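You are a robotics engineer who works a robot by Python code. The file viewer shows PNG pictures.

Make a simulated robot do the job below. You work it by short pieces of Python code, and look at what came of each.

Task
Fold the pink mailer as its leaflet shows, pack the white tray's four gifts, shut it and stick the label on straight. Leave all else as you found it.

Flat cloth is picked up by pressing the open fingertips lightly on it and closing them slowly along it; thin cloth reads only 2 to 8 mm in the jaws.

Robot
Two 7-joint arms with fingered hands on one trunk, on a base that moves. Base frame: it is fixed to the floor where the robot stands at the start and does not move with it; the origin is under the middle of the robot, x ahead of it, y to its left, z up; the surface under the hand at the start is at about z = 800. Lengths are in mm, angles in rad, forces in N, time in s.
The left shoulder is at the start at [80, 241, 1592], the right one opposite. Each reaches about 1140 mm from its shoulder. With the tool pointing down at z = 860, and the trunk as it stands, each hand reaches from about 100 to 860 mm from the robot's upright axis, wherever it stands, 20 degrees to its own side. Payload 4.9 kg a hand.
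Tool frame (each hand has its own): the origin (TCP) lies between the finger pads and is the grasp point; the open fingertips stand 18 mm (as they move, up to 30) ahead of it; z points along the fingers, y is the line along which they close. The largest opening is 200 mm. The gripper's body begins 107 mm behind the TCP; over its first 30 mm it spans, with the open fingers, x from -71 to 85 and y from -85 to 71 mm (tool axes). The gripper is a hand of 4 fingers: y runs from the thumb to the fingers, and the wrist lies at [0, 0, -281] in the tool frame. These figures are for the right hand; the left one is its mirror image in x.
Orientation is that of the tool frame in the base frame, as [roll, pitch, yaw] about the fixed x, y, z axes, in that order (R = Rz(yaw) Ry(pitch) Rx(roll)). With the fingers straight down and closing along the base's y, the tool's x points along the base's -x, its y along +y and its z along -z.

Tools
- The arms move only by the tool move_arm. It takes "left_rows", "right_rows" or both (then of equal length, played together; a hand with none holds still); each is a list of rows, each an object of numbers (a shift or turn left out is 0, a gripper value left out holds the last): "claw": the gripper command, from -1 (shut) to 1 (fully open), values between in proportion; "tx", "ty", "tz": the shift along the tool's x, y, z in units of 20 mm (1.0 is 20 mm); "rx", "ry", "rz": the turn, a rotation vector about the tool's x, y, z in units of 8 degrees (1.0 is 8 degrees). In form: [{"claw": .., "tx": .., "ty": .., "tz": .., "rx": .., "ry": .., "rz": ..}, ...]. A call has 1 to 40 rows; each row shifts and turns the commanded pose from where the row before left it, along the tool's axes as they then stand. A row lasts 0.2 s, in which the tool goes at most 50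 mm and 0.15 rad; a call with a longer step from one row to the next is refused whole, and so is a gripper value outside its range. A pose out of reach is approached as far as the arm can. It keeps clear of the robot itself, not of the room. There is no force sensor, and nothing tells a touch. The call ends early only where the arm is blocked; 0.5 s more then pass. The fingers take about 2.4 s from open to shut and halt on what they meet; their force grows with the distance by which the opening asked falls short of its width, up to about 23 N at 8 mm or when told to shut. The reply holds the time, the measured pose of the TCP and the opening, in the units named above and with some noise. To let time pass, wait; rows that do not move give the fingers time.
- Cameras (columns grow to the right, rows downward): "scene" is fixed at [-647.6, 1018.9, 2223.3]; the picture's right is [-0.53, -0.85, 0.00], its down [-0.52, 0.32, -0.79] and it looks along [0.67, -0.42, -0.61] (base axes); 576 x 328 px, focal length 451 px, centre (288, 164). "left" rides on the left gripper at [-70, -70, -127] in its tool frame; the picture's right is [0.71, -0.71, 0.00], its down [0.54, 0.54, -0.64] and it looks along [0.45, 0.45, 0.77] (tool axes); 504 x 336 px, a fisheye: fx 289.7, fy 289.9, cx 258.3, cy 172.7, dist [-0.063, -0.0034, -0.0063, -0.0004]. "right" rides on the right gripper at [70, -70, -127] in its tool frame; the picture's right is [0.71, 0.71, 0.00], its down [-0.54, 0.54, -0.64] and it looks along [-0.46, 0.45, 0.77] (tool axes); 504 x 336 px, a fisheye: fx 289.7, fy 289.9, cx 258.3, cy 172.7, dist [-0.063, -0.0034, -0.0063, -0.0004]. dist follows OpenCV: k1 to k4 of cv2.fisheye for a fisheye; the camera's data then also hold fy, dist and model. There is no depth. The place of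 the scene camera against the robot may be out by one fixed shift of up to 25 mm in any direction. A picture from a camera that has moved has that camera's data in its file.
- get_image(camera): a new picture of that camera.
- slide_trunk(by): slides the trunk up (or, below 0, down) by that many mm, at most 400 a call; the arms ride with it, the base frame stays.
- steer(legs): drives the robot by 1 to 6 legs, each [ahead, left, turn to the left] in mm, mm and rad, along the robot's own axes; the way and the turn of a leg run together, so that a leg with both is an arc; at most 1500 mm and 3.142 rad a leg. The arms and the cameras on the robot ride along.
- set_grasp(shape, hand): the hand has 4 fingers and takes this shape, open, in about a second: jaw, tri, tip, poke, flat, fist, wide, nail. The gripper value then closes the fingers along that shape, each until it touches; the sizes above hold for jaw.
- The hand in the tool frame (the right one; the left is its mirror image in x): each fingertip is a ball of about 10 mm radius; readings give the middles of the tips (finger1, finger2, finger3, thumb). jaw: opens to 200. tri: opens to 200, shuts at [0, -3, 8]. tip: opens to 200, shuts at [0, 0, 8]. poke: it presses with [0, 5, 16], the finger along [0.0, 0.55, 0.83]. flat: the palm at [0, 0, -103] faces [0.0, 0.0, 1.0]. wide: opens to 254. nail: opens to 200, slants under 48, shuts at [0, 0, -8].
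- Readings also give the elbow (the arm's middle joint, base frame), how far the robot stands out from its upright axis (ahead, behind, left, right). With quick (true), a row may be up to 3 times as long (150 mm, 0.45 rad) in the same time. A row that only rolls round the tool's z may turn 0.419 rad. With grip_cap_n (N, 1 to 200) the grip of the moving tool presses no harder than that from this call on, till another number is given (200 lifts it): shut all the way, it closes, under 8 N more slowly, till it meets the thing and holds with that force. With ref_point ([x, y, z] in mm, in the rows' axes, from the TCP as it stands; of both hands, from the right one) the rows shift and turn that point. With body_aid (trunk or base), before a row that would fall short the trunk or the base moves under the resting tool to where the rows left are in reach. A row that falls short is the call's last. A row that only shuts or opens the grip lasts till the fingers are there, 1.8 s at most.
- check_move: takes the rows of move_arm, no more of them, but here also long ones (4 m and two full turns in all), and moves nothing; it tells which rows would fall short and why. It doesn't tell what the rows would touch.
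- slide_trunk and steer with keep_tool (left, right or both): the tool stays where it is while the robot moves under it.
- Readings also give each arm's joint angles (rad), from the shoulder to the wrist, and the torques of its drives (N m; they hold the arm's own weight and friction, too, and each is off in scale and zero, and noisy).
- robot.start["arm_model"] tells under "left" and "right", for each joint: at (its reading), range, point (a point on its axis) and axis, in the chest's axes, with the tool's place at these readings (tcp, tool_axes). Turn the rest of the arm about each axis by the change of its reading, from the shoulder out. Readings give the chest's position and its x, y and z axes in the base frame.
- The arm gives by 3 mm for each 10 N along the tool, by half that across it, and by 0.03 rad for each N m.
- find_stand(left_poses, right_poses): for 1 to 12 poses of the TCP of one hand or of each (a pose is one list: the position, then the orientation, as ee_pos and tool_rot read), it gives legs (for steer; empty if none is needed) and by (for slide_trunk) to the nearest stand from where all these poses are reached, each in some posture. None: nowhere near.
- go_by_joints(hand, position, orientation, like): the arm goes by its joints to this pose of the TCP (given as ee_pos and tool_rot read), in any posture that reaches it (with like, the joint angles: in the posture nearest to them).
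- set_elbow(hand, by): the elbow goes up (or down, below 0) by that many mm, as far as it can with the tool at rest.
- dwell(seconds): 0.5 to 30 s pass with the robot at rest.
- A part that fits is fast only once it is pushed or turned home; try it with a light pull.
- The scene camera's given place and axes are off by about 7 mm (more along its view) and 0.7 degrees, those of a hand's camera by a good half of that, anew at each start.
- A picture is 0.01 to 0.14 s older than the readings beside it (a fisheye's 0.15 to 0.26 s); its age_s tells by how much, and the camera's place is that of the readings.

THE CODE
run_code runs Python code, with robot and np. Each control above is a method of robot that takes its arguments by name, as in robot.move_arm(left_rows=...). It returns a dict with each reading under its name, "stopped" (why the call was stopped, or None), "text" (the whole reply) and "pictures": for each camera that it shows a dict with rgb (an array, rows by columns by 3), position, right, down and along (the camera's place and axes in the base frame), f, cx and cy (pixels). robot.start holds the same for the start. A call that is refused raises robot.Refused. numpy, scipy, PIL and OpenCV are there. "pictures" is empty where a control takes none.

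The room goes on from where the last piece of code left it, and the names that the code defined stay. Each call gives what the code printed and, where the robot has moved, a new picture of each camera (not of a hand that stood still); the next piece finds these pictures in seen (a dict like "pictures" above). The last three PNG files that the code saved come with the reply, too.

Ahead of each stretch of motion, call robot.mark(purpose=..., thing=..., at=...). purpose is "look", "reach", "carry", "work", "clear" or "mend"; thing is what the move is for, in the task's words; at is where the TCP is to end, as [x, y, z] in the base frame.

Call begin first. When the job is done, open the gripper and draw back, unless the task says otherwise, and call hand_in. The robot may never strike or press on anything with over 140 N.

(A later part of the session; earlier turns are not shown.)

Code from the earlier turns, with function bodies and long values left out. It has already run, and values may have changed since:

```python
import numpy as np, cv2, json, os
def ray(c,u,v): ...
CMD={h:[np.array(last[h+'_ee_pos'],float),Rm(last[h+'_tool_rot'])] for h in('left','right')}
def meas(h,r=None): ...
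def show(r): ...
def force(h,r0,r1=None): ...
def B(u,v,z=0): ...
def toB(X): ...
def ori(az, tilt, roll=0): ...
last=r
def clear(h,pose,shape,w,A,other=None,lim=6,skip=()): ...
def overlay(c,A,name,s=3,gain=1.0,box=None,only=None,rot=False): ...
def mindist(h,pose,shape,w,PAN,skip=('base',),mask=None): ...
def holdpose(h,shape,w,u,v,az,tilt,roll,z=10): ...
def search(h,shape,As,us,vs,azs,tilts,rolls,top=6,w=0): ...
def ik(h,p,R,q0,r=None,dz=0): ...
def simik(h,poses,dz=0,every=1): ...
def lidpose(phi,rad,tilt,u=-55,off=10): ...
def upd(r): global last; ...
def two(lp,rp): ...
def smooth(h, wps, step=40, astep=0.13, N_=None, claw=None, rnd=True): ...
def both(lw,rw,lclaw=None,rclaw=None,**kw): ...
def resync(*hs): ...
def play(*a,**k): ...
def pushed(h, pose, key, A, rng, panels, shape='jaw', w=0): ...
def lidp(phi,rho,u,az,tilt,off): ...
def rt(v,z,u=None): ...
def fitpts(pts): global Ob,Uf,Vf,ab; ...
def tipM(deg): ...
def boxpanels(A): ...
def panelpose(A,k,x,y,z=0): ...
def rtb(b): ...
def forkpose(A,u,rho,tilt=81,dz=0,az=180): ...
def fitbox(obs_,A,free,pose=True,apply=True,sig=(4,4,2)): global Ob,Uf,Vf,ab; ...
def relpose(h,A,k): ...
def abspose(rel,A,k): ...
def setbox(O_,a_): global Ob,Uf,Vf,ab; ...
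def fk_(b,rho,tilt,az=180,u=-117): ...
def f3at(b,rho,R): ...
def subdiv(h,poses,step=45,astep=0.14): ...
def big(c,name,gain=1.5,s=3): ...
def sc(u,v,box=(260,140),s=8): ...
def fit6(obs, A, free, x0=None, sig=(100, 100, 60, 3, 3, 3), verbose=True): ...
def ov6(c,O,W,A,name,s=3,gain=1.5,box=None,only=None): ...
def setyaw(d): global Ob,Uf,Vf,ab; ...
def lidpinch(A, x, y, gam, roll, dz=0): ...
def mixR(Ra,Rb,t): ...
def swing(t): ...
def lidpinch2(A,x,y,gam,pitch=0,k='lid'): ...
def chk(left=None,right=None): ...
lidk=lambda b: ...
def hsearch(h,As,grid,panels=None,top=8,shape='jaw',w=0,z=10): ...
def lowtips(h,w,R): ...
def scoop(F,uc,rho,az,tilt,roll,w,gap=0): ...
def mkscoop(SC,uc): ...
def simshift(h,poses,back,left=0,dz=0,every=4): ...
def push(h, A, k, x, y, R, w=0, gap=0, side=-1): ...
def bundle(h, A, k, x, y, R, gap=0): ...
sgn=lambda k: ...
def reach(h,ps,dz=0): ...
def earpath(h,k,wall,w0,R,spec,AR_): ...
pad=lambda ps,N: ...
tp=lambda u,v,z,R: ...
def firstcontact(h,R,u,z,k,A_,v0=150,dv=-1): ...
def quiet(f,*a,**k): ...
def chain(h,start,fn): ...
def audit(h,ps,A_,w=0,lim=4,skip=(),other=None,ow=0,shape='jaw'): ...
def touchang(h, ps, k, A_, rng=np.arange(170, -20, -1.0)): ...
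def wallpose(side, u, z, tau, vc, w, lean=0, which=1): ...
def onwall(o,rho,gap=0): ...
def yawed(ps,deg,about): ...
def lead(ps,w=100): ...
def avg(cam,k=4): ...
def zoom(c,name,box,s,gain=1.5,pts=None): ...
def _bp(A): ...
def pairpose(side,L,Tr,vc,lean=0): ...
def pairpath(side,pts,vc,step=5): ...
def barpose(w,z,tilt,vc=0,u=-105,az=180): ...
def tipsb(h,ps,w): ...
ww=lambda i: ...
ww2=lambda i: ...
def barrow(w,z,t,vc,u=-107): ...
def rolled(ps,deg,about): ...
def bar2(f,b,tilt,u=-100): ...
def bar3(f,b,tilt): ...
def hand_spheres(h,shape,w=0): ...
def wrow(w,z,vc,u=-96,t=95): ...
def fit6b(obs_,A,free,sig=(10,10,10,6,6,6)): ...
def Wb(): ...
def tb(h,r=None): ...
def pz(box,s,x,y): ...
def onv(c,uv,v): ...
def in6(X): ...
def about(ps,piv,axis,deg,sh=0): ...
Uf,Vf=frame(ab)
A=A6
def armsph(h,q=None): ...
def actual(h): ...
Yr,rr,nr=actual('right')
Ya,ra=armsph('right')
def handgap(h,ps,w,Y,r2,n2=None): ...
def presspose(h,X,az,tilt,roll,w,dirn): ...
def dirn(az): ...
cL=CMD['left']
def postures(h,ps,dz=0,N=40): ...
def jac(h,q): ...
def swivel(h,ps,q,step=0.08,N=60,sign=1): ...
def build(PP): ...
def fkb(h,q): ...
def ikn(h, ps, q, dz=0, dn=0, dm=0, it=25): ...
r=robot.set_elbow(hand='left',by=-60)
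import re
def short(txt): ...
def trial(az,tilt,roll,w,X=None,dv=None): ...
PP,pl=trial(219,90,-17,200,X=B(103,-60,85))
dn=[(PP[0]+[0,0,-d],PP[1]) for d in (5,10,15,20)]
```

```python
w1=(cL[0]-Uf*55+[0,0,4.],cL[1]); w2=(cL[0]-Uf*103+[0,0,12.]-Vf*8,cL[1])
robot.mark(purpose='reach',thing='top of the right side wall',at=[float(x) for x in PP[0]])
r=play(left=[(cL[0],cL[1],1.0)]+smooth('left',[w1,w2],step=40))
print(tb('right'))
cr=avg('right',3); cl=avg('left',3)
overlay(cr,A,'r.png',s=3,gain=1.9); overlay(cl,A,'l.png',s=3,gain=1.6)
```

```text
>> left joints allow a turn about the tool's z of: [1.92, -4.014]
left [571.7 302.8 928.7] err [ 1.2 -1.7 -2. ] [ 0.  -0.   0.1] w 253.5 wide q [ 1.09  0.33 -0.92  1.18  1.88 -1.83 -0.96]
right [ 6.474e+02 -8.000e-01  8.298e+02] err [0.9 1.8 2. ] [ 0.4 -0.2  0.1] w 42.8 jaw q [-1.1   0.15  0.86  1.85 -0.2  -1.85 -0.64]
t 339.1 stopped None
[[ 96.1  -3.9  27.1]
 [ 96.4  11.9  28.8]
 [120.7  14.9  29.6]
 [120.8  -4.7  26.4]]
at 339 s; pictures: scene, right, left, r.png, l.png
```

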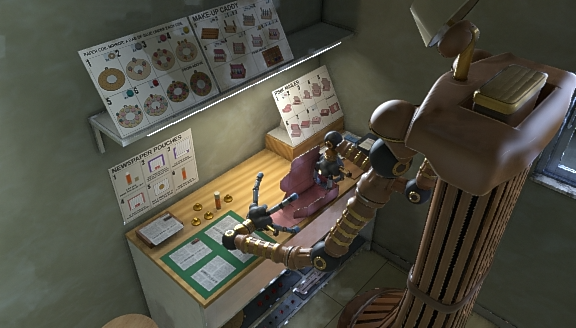

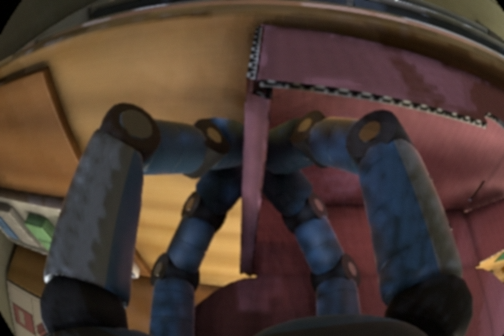

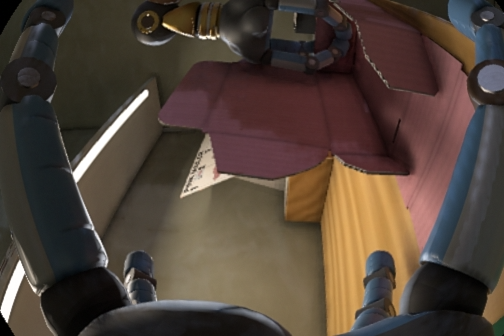

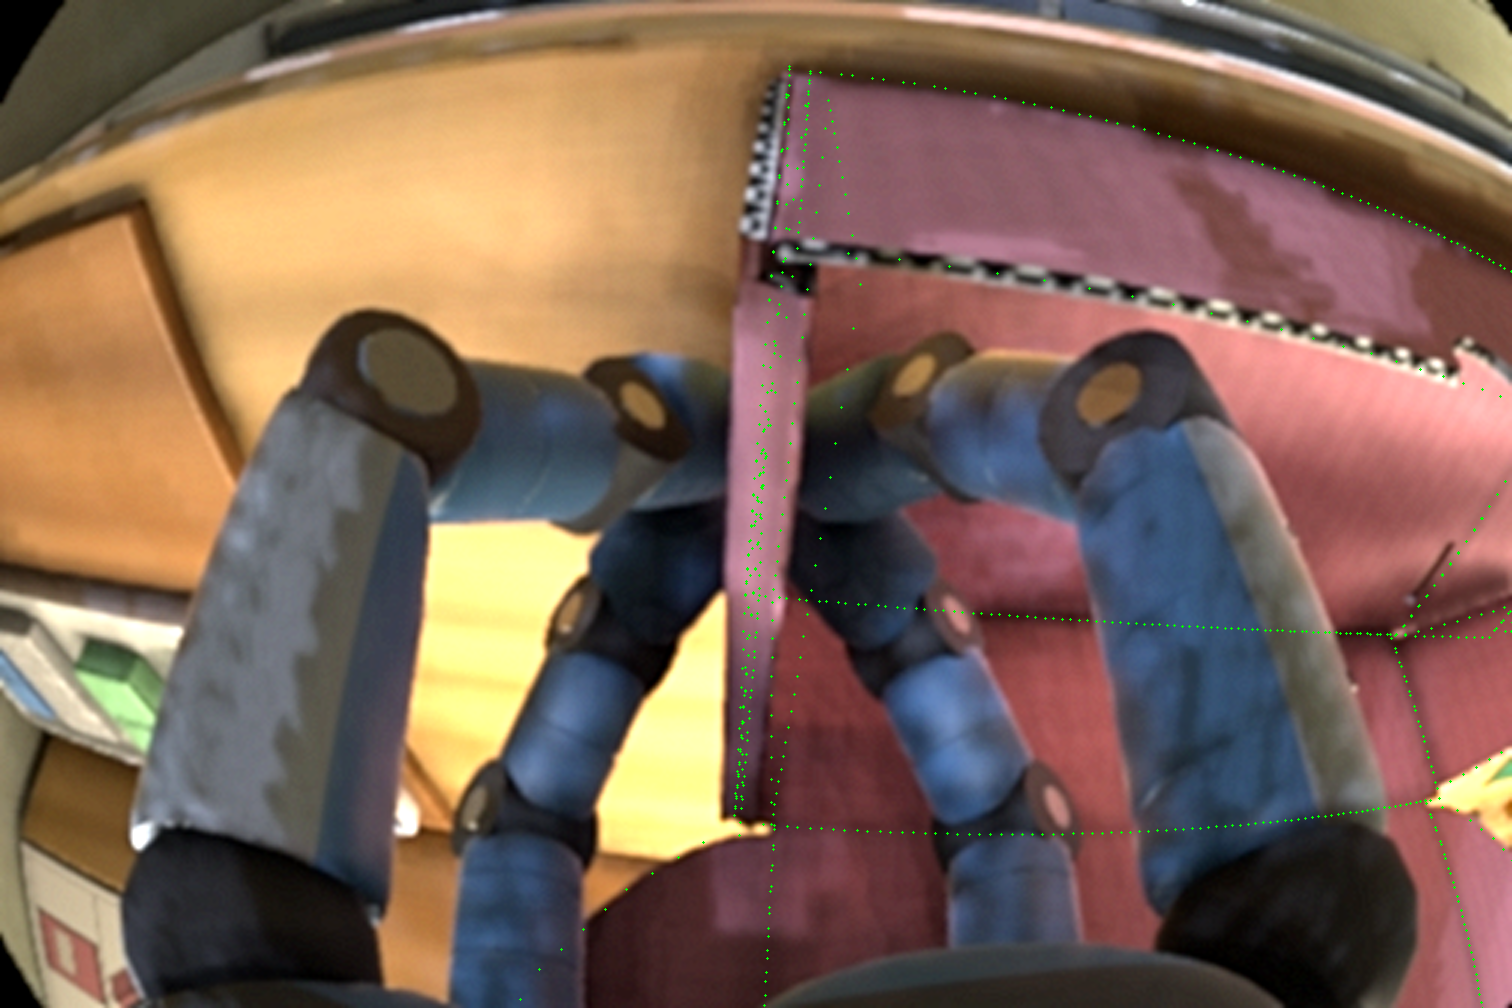

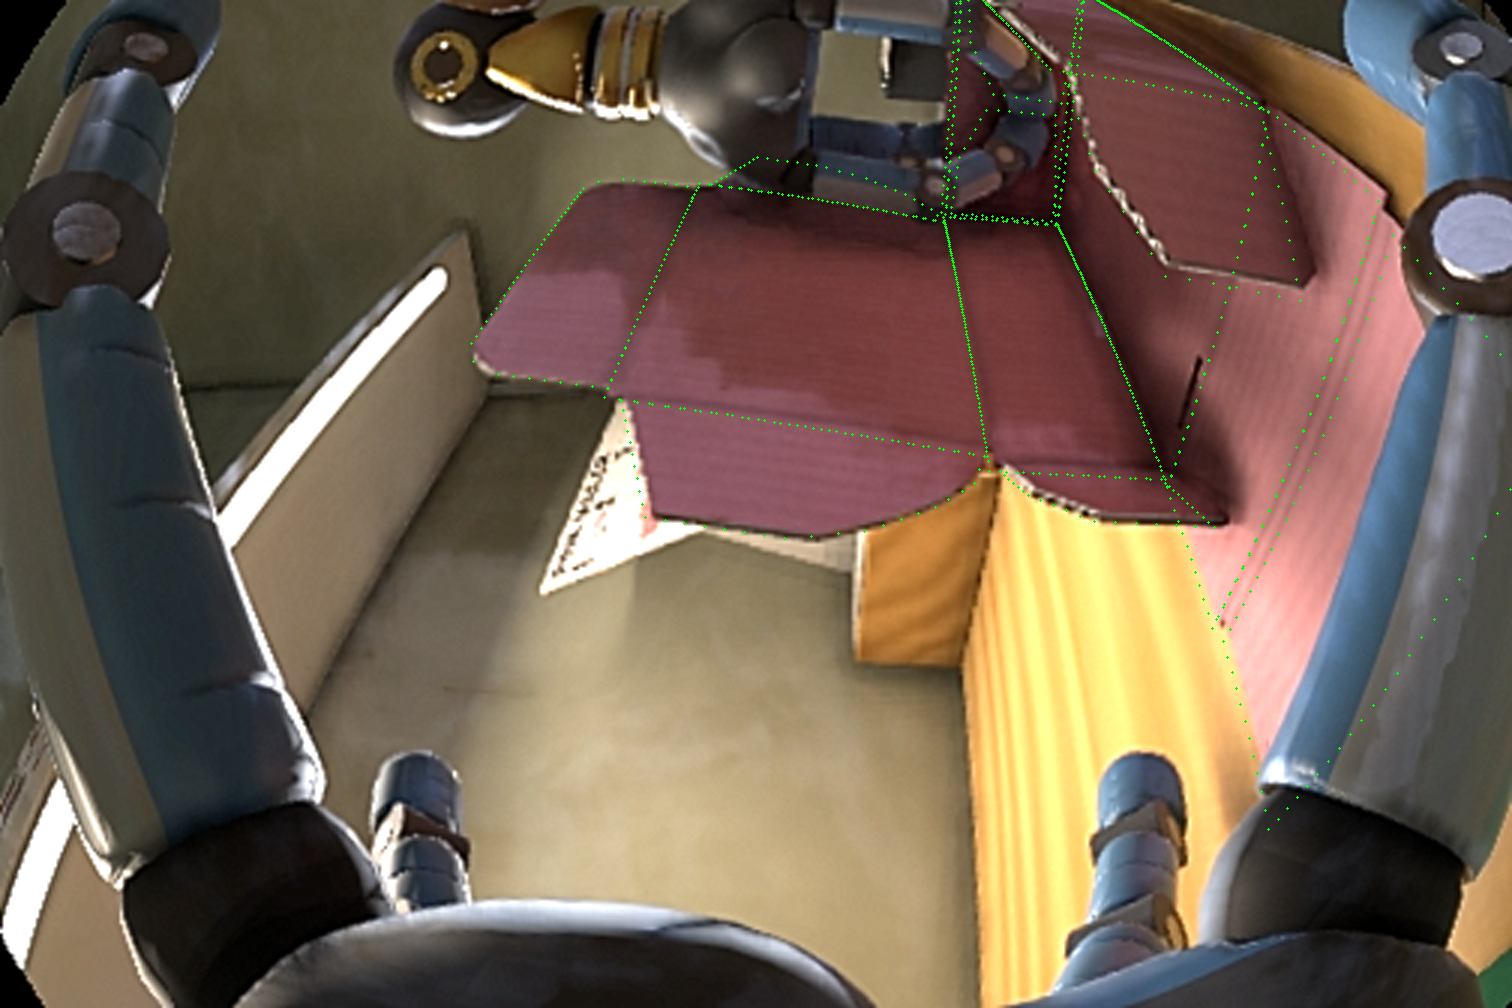

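```python
Yr,rr,nr=actual('right'); Ya,ra=armsph('right')
w3=(B(-175,-115,132),mixR(cL[1],PP[1],0.45))
w5=(PP[0]-Uf*62-Vf*45,PP[1]); w4=((w3[0]+w5[0])/2-Vf*20,mixR(cL[1],PP[1],0.85))
Pn=(PP[0]-Uf*8-Vf*8,PP[1])
pl=smooth('left',[w3,w4,w5,Pn],step=42,astep=0.13,claw=200/127-1)
for i,ps in enumerate(pl): print(i,toB(ps[0]).round(),clear('left',ps,'wide',254 if i<2 else 200,A,lim=10)[:3],handgap('left',ps,200,Yr,rr,nr),handgap('left',ps,200,Ya,ra)[:2])
t=chk(pl+[PP]+dn,None); print(short(t))
if t.startswith('every'):
    r=play(left=pl); print(tb('left')); print(tb('right')); print(r['left_elbow'])
    cr=avg('right',3); cl=avg('left',3)
    p,R=meas('left'); tipL=p+np.array(r['left_fingertips'])[2]@R.T
    zoom(cr,'r.png',(150,0,420,180),5,1.9,pts=[tipL]); overlay(cl,A,'l.png',s=3,gain=1.6)
```

```text
0 [-209.  -35.  130.] [] (234, 'thtip', 'f1p') (257, 'f1tip')
1 [-205.  -62.  131.] [] (233, 'f2tip', 'palm') (252, 'f1tip')
2 [-196.  -86.  132.] [] (227, 'f2tip', 'palm') (243, 'f1tip')
3 [-184. -105.  132.] [] (217, 'f2tip', 'palm') (230, 'f2tip')
4 [-168. -121.  131.] [] (206, 'f2tip', 'palm') (215, 'f1tip')
5 [-140. -137.  125.] [] (185, 'f2tip', 'palm') (191, 'f2tip')
6 [-104. -153.  113.] [] (162, 'f2tip', 'palm') (158, 'f2tip')
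7 [ -64. -166.  101.] [] (139, 'f2tip', 'palm') (123, 'f2tip')
8 [ -26. -176.   89.] [] (114, 'f2tip', 'cam') (91, 'f2tip')
9 [  13. -183.   76.] [] (85, 'f2tip', 'cam') (64, 'f2tip')
10 [  52. -188.   62.] [] (59, 'f3tip', 'f1p') (43, 'f2tip')
11 [  89. -191.   54.] [] (39, 'f3tip', 'f1p') (32, 'f2tip')
12 [ 122. -184.   53.] [] (24, 'f3tip', 'f1p') (24, 'f2m')
13 [ 155. -155.   53.] [('sR', 'f3tip', 8), ('iR', 'f3tip', 9)] (11, 'f3d', 'f1p') (33, 'f2m')
left hand would fall short: row 12, 13, 14, 15 (row 12: the arm would meet the other arm; short by 10.0 mm and 0.017 rad
at 339 s; pictures: scene
```

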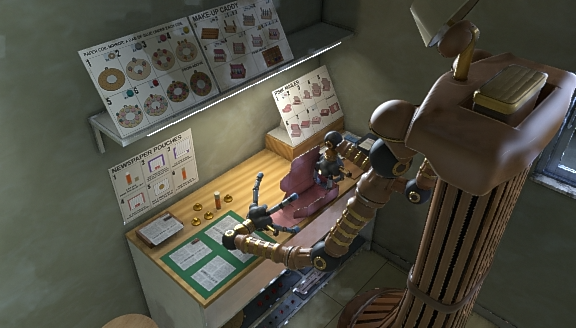

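```python
print(short(chk(pl[:9],None)))
r=play(left=pl[:9]); print(r['left_elbow'])
print(short(chk(pl[9:]+[PP]+dn,None)))
```

```text
every row is in reach
  >> left joints allow a turn about the tool's z of: [0.0, -5.061]
left [444.   90.4 890.1] err [ 2.  -2.8 -2.1] [-0.3 -0.1  0.3] w 199.5 wide q [ 1.32 -0.73 -0.36  1.91  1.15 -1.94 -2.11]
right [647.6  -1.  829.9] err [1.1 1.6 2.1] [ 0.4 -0.2  0.2] w 43.0 jaw q [-1.1   0.15  0.86  1.85 -0.21 -1.85 -0.64]
t 341.9 stopped None
[101.9, -57.5, 1075.3]
every row is in reach
at 342 s; pictures: scene, left
```

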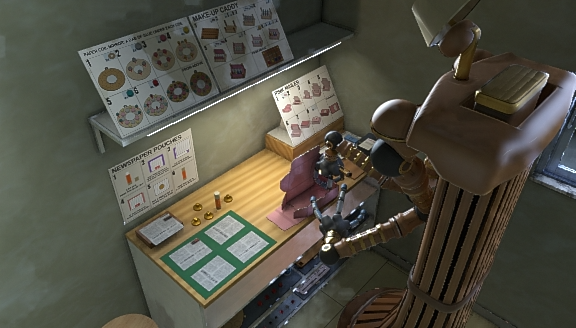

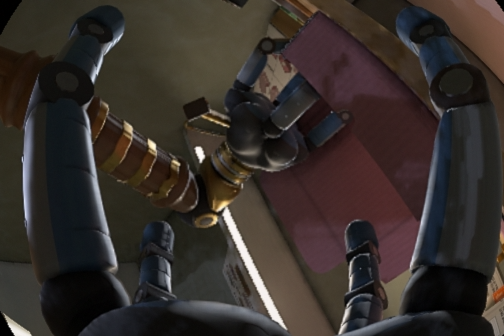

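```python
r=play(left=pl[9:]); print(tb('left')); print(tb('right')); print(r['left_elbow'])
cr=avg('right',3); cl=avg('left',3)
p,R=meas('left'); tipL=p+np.array(r['left_fingertips'])[2]@R.T
zoom(cr,'r.png',(150,0,420,180),5,1.9,pts=[tipL]); overlay(cl,A,'l.png',s=3,gain=1.6)
```

```text
>> left joints allow a turn about the tool's z of: [0.0, 0.0]
left [499.9 -80.3 853. ] err [ 0.1 -0.5 -2.8] [ 0.1 -0.2  0.1] w 199.5 wide q [ 1.37 -0.98 -0.43  1.72  0.99 -1.68 -2.6 ]
right [ 6.466e+02 -6.000e-01  8.306e+02] err [0.1 2.  2.8] [ 0.6 -0.1  0.2] w 41.7 jaw q [-1.1   0.15  0.86  1.85 -0.2  -1.85 -0.64]
t 344.0 stopped None
[[ 227.6 -231.2   17.4]
 [ 182.1 -174.9  154.8]
 [  96.7  -69.4   82.4]
 [ 141.3 -124.7  -55.2]]
[[ 95.7  -4.7  28. ]
 [ 95.4  11.9  28.7]
 [118.9  12.2  30.1]
 [120.1  -5.2  26.7]]
[119.3, -138.4, 1154.9]
at 344 s; pictures: scene, left, r.png, l.png
```

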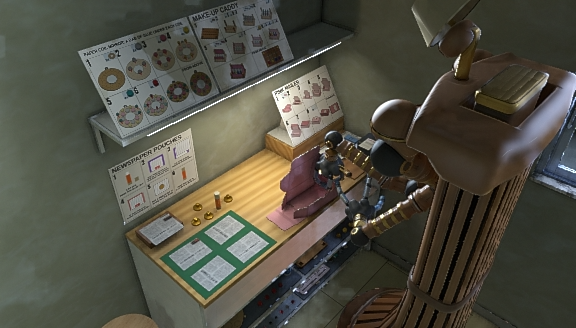

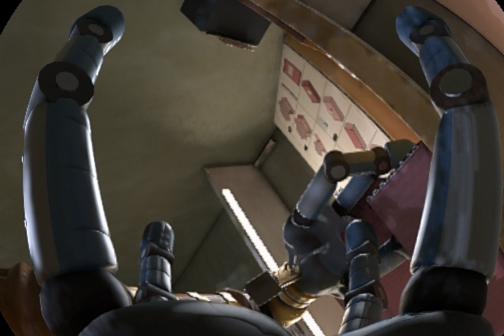

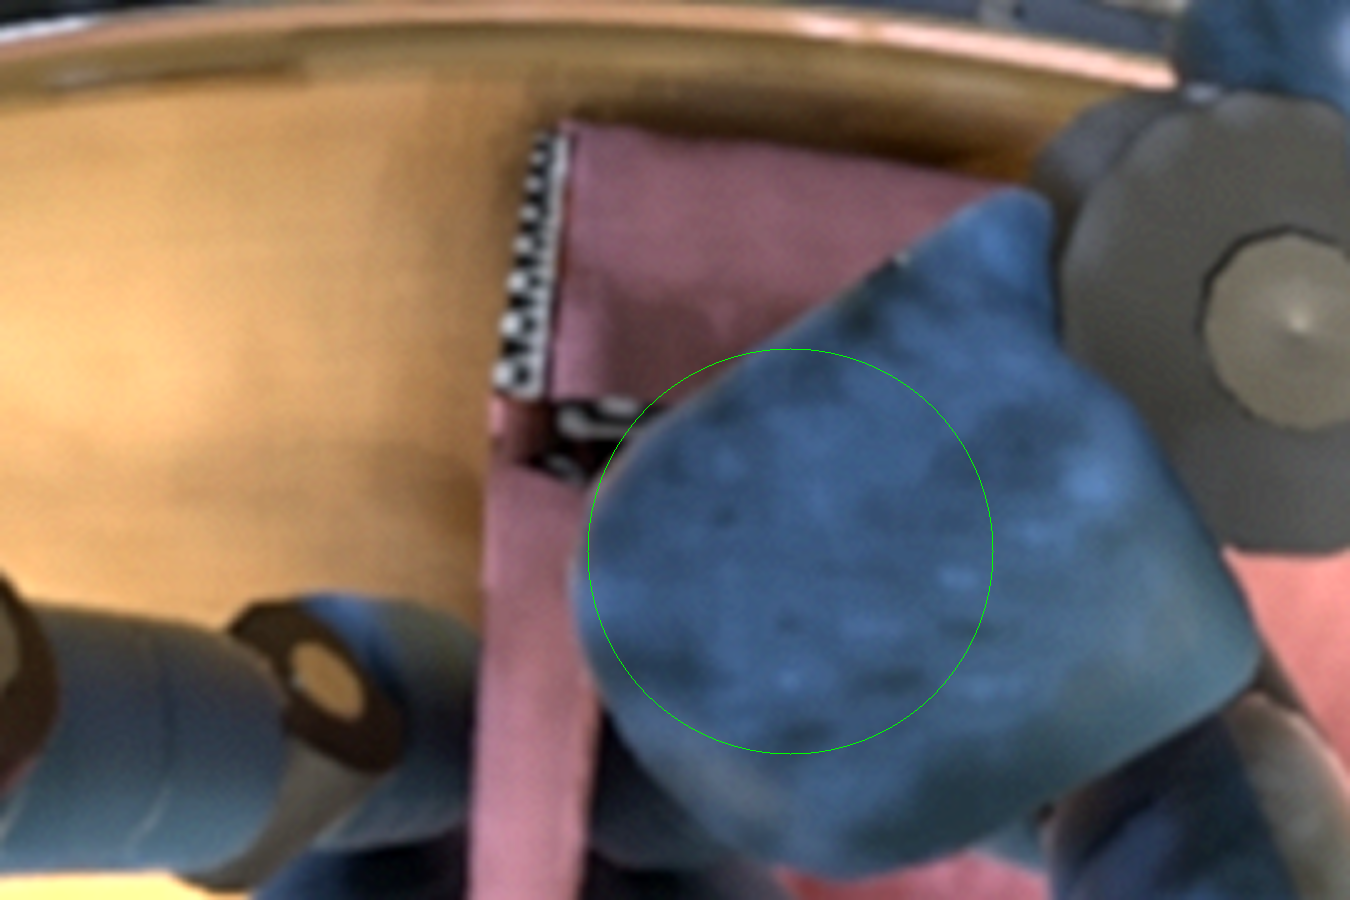

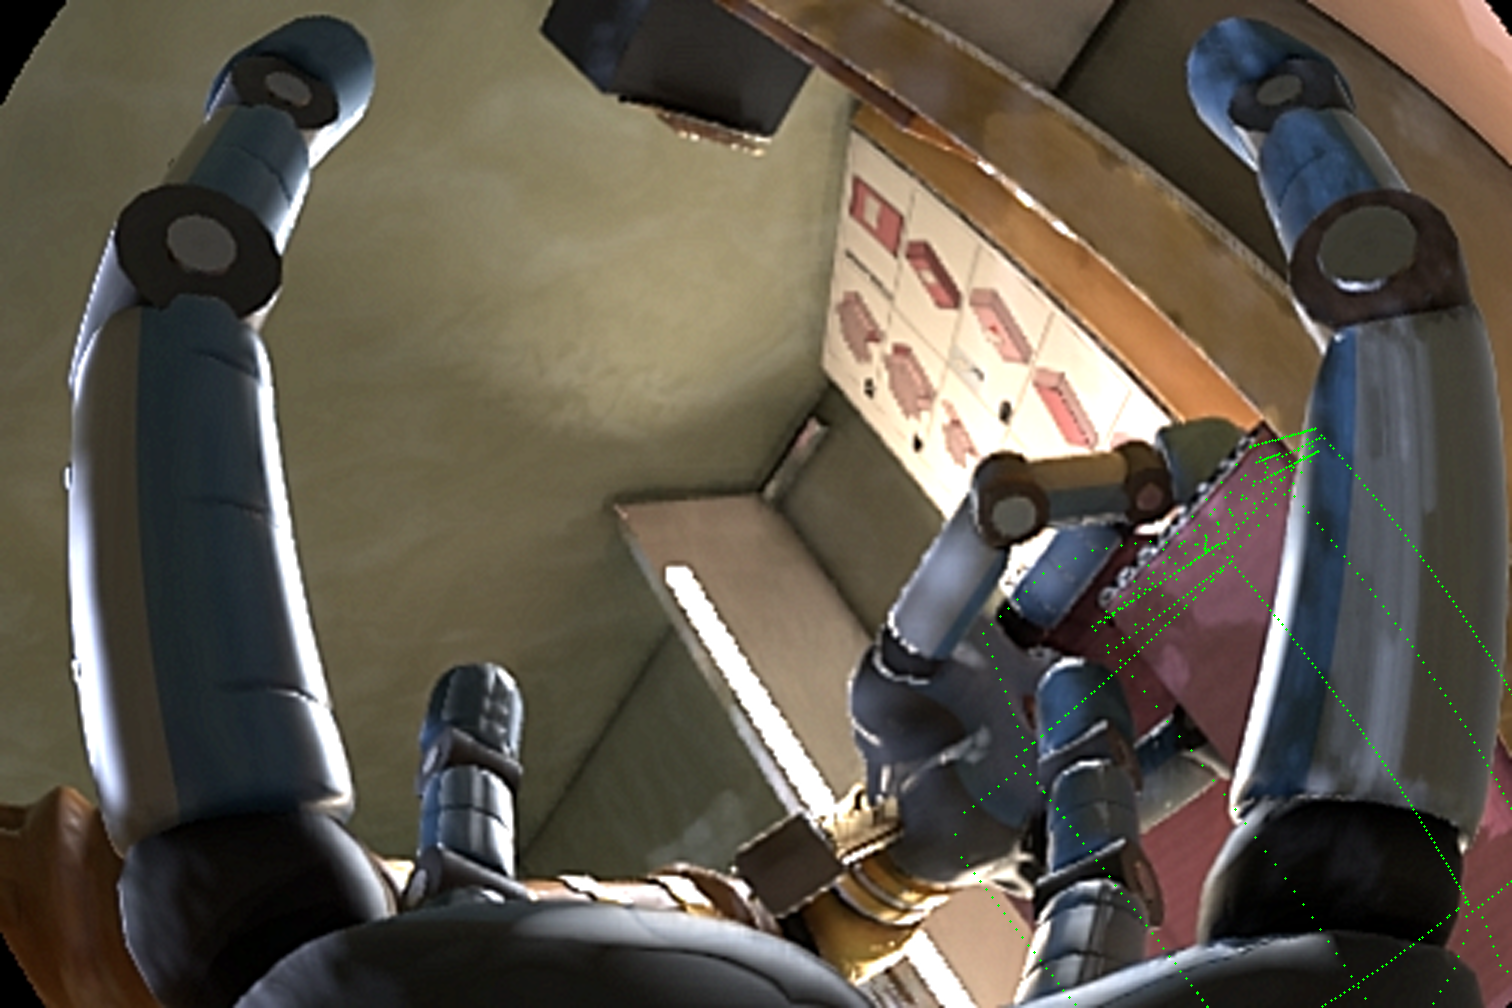

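```python
p,R=meas('left'); tip3=np.array(last['left_fingertips'])[2]; errL=p-CMD['left'][0]
def ltip(u,v,z,tilt=82,az=219,roll=-19): return (B(u,v,z)-ori(az,tilt,roll)@tip3-errL,ori(az,tilt,roll))
pl=[ltip(101,-64,83,86),ltip(104,-59,81),ltip(104,-59,77),ltip(104,-59,74),ltip(104,-59,71.5)]
t=chk(pl+[ltip(104,-59,66)],None); print(short(t)); print(handgap('left',pl[-1],200,Yr,rr,nr),handgap('left',pl[-1],200,Ya,ra))
if t.startswith('every'):
    robot.mark(purpose='work',thing='top of the right side wall',at=[float(x) for x in pl[-1][0]])
    r0=last
    r=play(left=pl); print(tb('left')); print(tb('right')); print(force('left',r0))
    cr=avg('right',3); cl=avg('left',3)
    p,R=meas('left'); tipL=p+np.array(r['left_fingertips'])[2]@R.T
    zoom(cr,'r.png',(150,0,420,180),5,1.9,pts=[tipL]); zoom(cl,'l.png',(300,130,460,290),6,2.2)
```

```text
every row is in reach
(6, 'f3m', 'f1p') (51, 'f2m', np.int64(17))
  >> left joints allow a turn about the tool's z of: [0.0, 0.0]
left [508.4 -81.2 843.8] err [ 0.2 -0.5  0.6] [-0.3 -0.4 -0.2] w 199.5 wide q [ 1.36 -1.01 -0.46  1.78  0.88 -1.59 -2.59]
right [ 6.467e+02 -6.000e-01  8.305e+02] err [0.2 2.  2.7] [ 0.6 -0.1  0.2] w 42.5 jaw q [-1.1   0.15  0.86  1.85 -0.2  -1.84 -0.64]
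t 345.5 stopped None
[[ 225.4 -225.6    4.3]
 [ 197.2 -161.   142.6]
 [ 102.3  -57.8   75.9]
 [ 131.3 -122.5  -63.5]]
[[ 95.8  -4.6  27.9]
 [ 95.4  12.   28.6]
 [118.9  12.3  30. ]
 [120.1  -5.1  26.6]]
[-1.1  0.  -0.5]
at 345 s; pictures: scene, left, r.png, l.png
```

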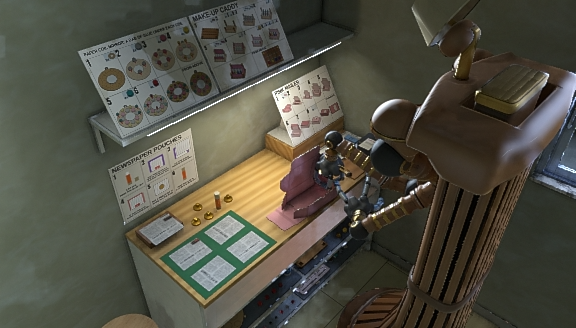

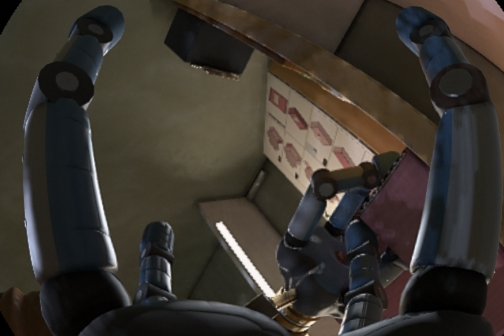

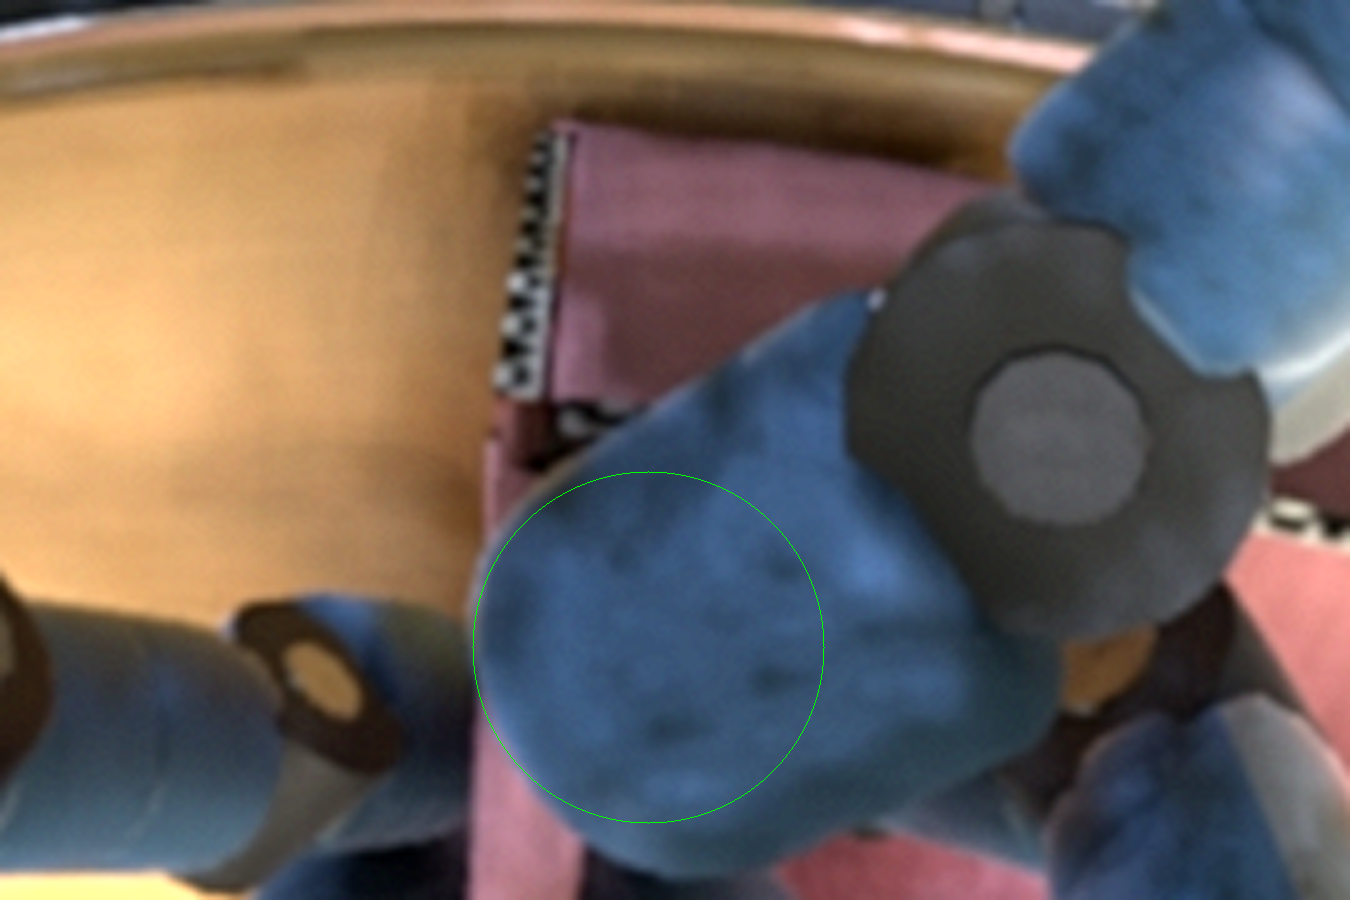

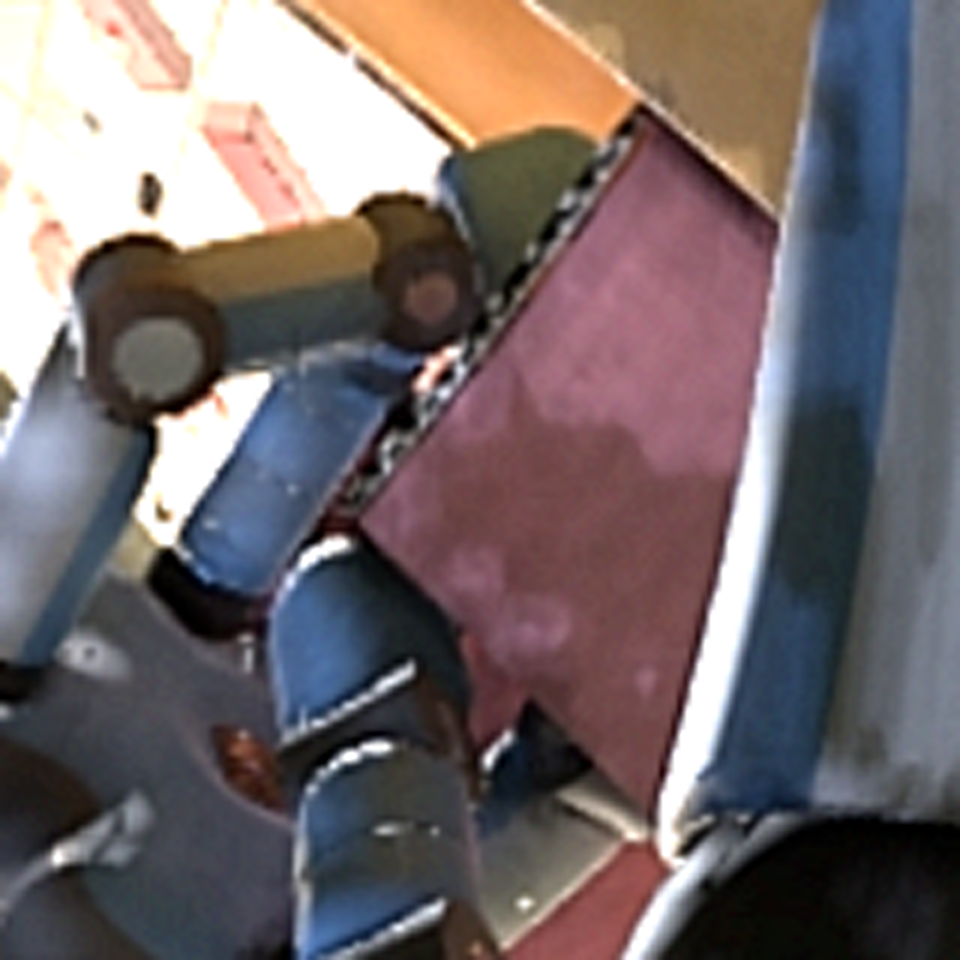

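```python
pl=[ltip(105.5,-59,z) for z in (69,66.5,64)]
print(short(chk(pl+[ltip(105.5,-59,55)],None)))
r=play(left=pl); print(tb('left')[2],r['left_fingertips'][2]); print(tb('right')); print(force('left',r0))
cr=avg('right',3); cl=avg('left',3)
p,R=meas('left'); tipL=p+np.array(r['left_fingertips'])[2]@R.T
zoom(cr,'r.png',(150,0,420,300),4,1.9,pts=[tipL]); zoom(cl,'l.png',(300,130,460,290),6,2.2)
```

```text
every row is in reach
  >> left joints allow a turn about the tool's z of: [0.0, 0.0]
left [508.6 -83.1 837.1] err [ 0.1 -0.9  1.4] [ 0.1 -1.  -0. ] w 200.3 wide q [ 1.36 -1.   -0.46  1.76  0.89 -1.58 -2.62]
right [ 6.467e+02 -7.000e-01  8.304e+02] err [0.2 1.9 2.6] [ 0.6 -0.3  0.1] w 42.5 jaw q [-1.1   0.15  0.86  1.84 -0.2  -1.84 -0.64]
t 346.6 stopped None
[103.5 -57.9  72.7] [112.0, 2.2, 7.2]
[[ 95.8  -4.6  27.8]
 [ 95.5  12.   28.5]
 [119.1  12.3  29.9]
 [120.2  -5.1  26.5]]
[-0.7  1.1  2. ]
at 347 s; pictures: scene, left, r.png, l.png
```

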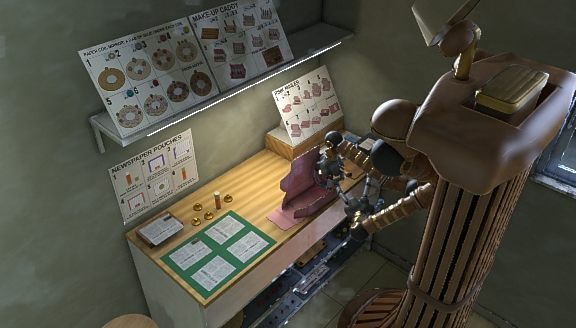

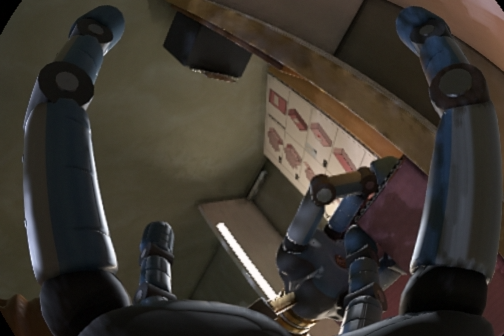

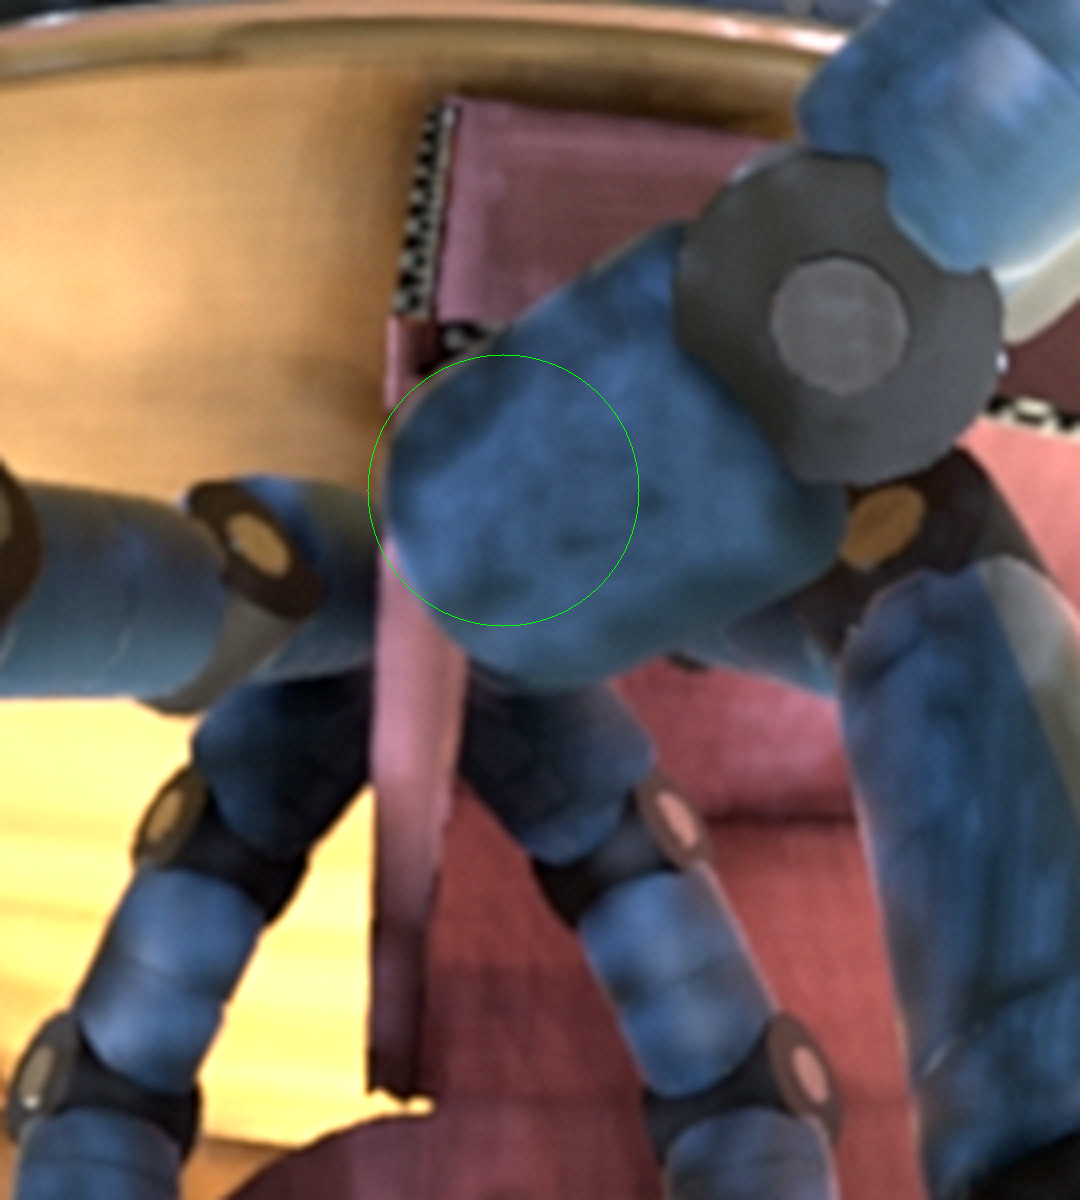

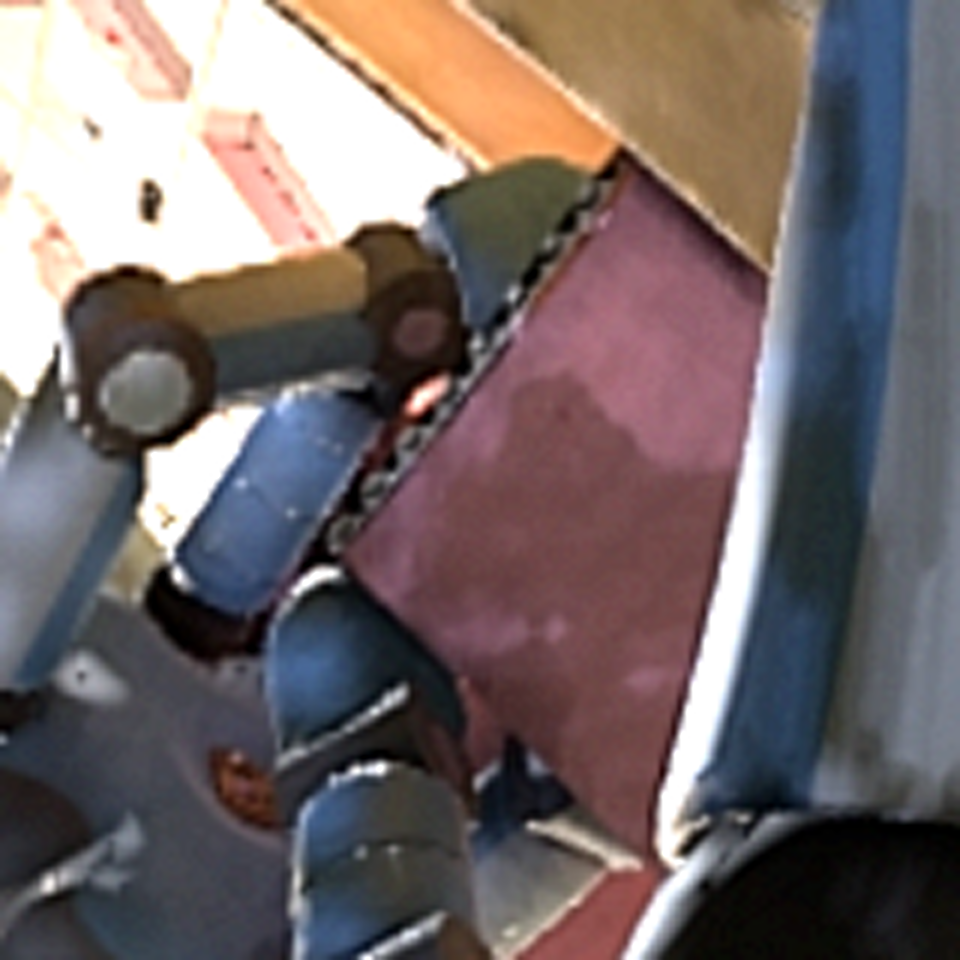

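```python
pl=[ltip(106.5,-59,z,t) for z,t in ((60.5,81),(57,80),(53.5,79),(50,78))]
print(short(chk(pl+[ltip(106.5,-59,42,76)],None)))
r=play(left=pl); print(tb('left')[2],r['left_fingertips'][2]); print(tb('right')); print(force('left',r0))
cr=avg('right',3); cl=avg('left',3)
p,R=meas('left'); tipL=p+np.array(r['left_fingertips'])[2]@R.T
zoom(cr,'r.png',(150,0,420,300),4,1.9,pts=[tipL]); zoom(cl,'l.png',(300,130,460,290),6,2.2)
```

```text
every row is in reach
  >> left joints allow a turn about the tool's z of: [0.0, 0.0]
left [507.  -78.1 826. ] err [0.1 3.6 3.3] [ 1.1 -2.4  0.5] w 200.9 wide q [ 1.34 -1.01 -0.46  1.78  0.86 -1.53 -2.63]
right [ 6.467e+02 -8.000e-01  8.302e+02] err [0.2 1.8 2.4] [ 0.4 -0.2  0. ] w 42.5 jaw q [-1.1   0.15  0.86  1.84 -0.2  -1.84 -0.64]
t 347.9 stopped None
[ 98.4 -56.9  65.9] [114.7, 3.4, 6.7]
[[ 95.9  -4.6  27.6]
 [ 95.6  12.   28.3]
 [119.2  12.2  29.7]
 [120.3  -5.1  26.3]]
[6.4 5.  7.2]
at 348 s; pictures: scene, left, r.png, l.png
```

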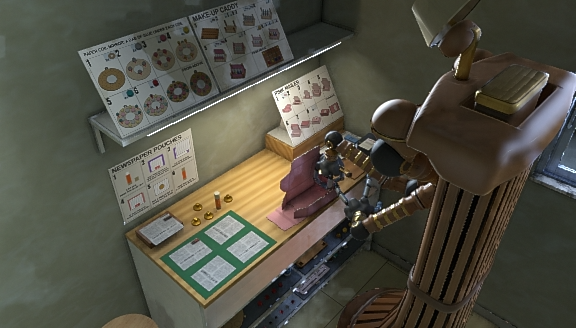

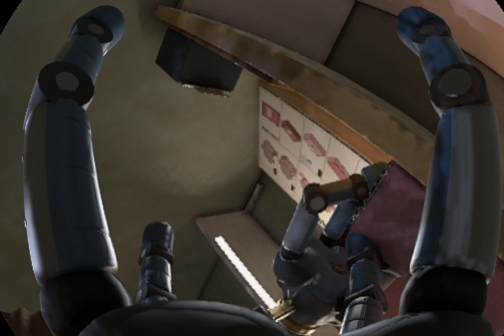

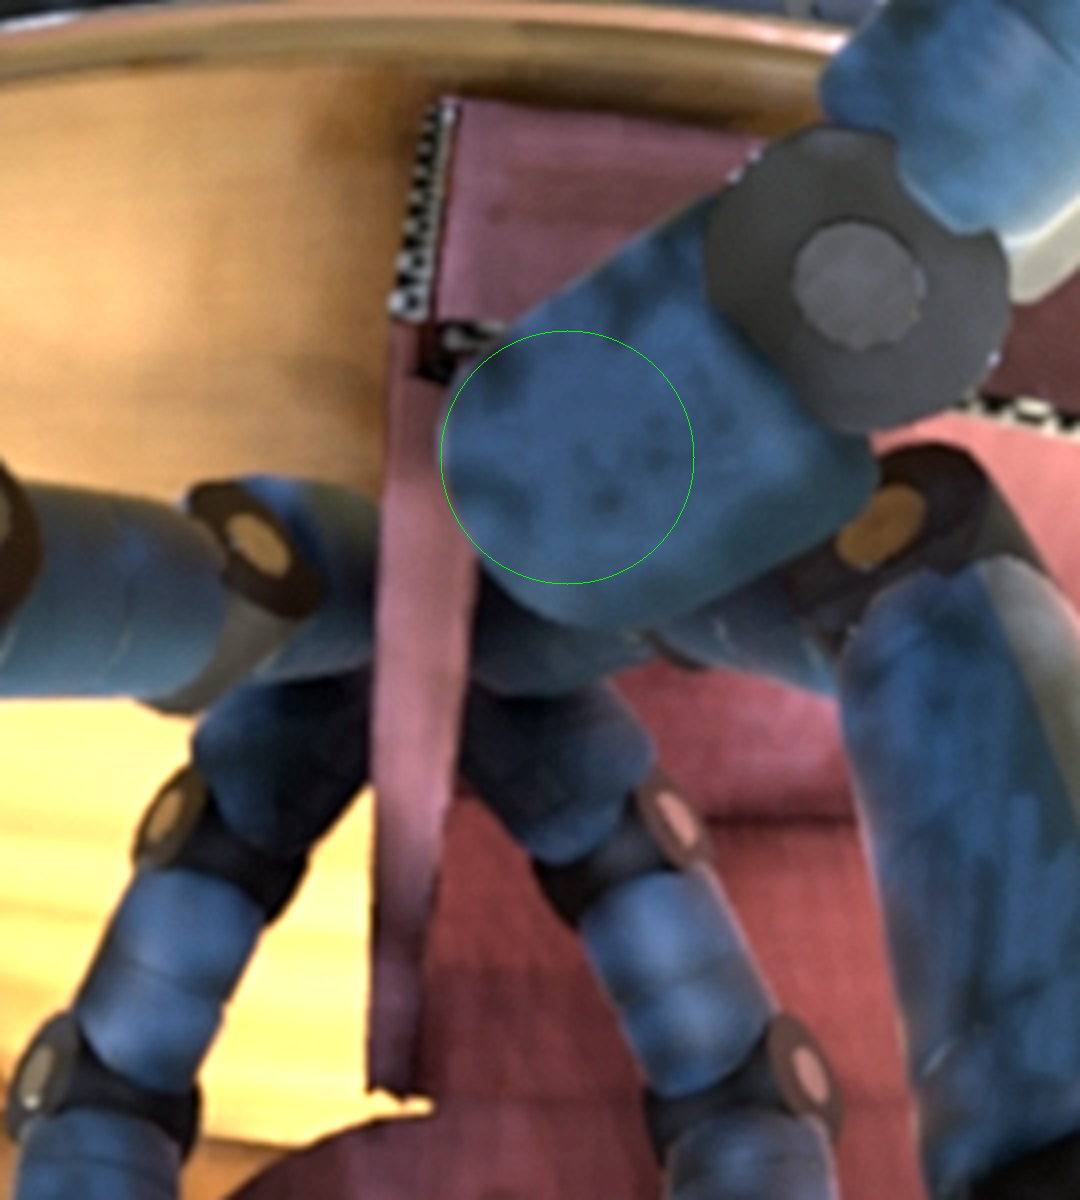

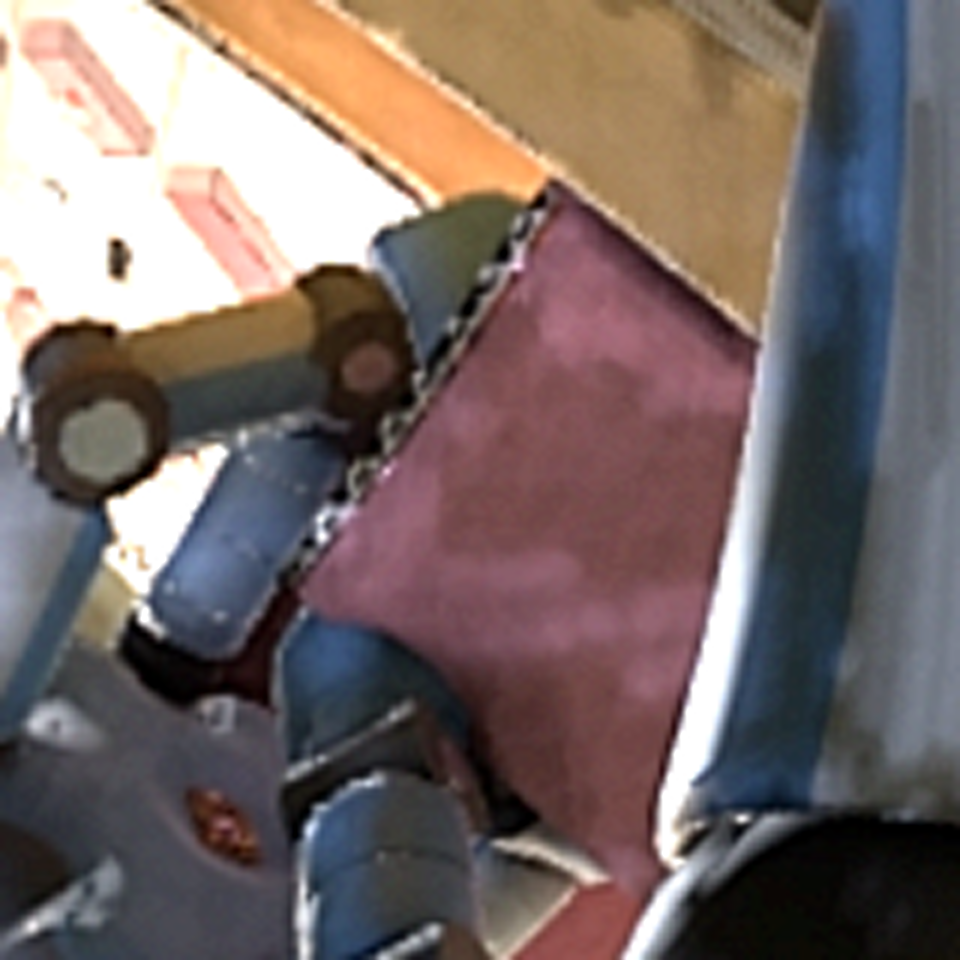

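```python
def onz(c,uv,z):
    o=toB(c['position']); d=toB(c['position']+ray(c,*uv))-o; return o+d*(z-o[2])/d[2]
bx=(150,0)
for x,y,z in [(385,420,63),(381,540,63),(470,570,67),(376,700,63),(466,700,67),(418,375,64),(440,455,66)]: print((x,y),onz(cr,pz(bx,4,x,y),z).round(1))
print(toB(cr['position']))
```

```text
(385, 420) [112.9 -56.8  63. ]
(381, 540) [112.7 -44.5  63. ]
(470, 570) [104.9 -45.3  67. ]
(376, 700) [112.3 -24.4  63. ]
(466, 700) [103.8 -29.7  67. ]
(418, 375) [110.6 -61.9  64. ]
(440, 455) [108.3 -55.9  66. ]
[ 108.74551048 -107.21201478  140.99163469]
at 348 s; pictures: none, as the robot has not moved
```

```python
pl=[ltip(104,-59,62,79),ltip(104,-59,73,80),ltip(107,-58,79,80),ltip(110.5,-57,78,80),ltip(111,-57,72,80),ltip(111.5,-57,66,79),ltip(112,-57,60,78)]
print(short(chk(pl+[ltip(113,-57,45,76)],None)),handgap('left',pl[3],200,Yr,rr,nr))
robot.mark(purpose='mend',thing='top of the right side wall',at=[float(x) for x in pl[-1][0]])
r=play(left=pl); print(tb('left')[2],r['left_fingertips'][2]); print(tb('right')); print(force('left',r0))
cr=avg('right',3); cl=avg('left',3)
p,R=meas('left'); tipL=p+np.array(r['left_fingertips'])[2]@R.T
zoom(cr,'r.png',(150,0,420,300),4,1.9,pts=[tipL]); zoom(cl,'l.png',(300,130,460,290),6,2.2)
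```

```text
left hand would fall short: row 2, 3 (row 2: the arm would meet the other arm; short by 8.0 mm and 0.017 rad (9, 'f3m', 'f1p')
  >> left hand out of reach, approached as far as the arm can: row 2 (row 2: the arm would meet the other arm; short by 5.0 mm and 0.017 rad)
  >> left joints allow a turn about the tool's z of: [0.0, 0.0]
left [508.  -77.4 841.1] err [-2.   9.3  8.4] [-0.6 -2.4  0.4] w 199.8 wide q [ 1.35 -1.03 -0.46  1.82  0.86 -1.56 -2.6 ]
right [646.7  -1.  830.2] err [0.2 1.6 2.4] [ 0.7 -0.1  0.1] w 42.5 jaw q [-1.1   0.15  0.86  1.85 -0.2  -1.85 -0.64]
t 348.8 stopped None
Traceback (most recent call last):
  File "code252", line 5, in <module>
    r=play(left=pl); print(tb('left')[2],r['left_fingertips'][2]); print(tb('right')); print(force('left',r0))
  File "code27", line 7, in play
    resync('left','right'); raise RuntimeError('short')
                            ^^^^^^^^^^^^^^^^^^^^^^^^^^^
RuntimeError: short
at 349 s; pictures: scene, left
```

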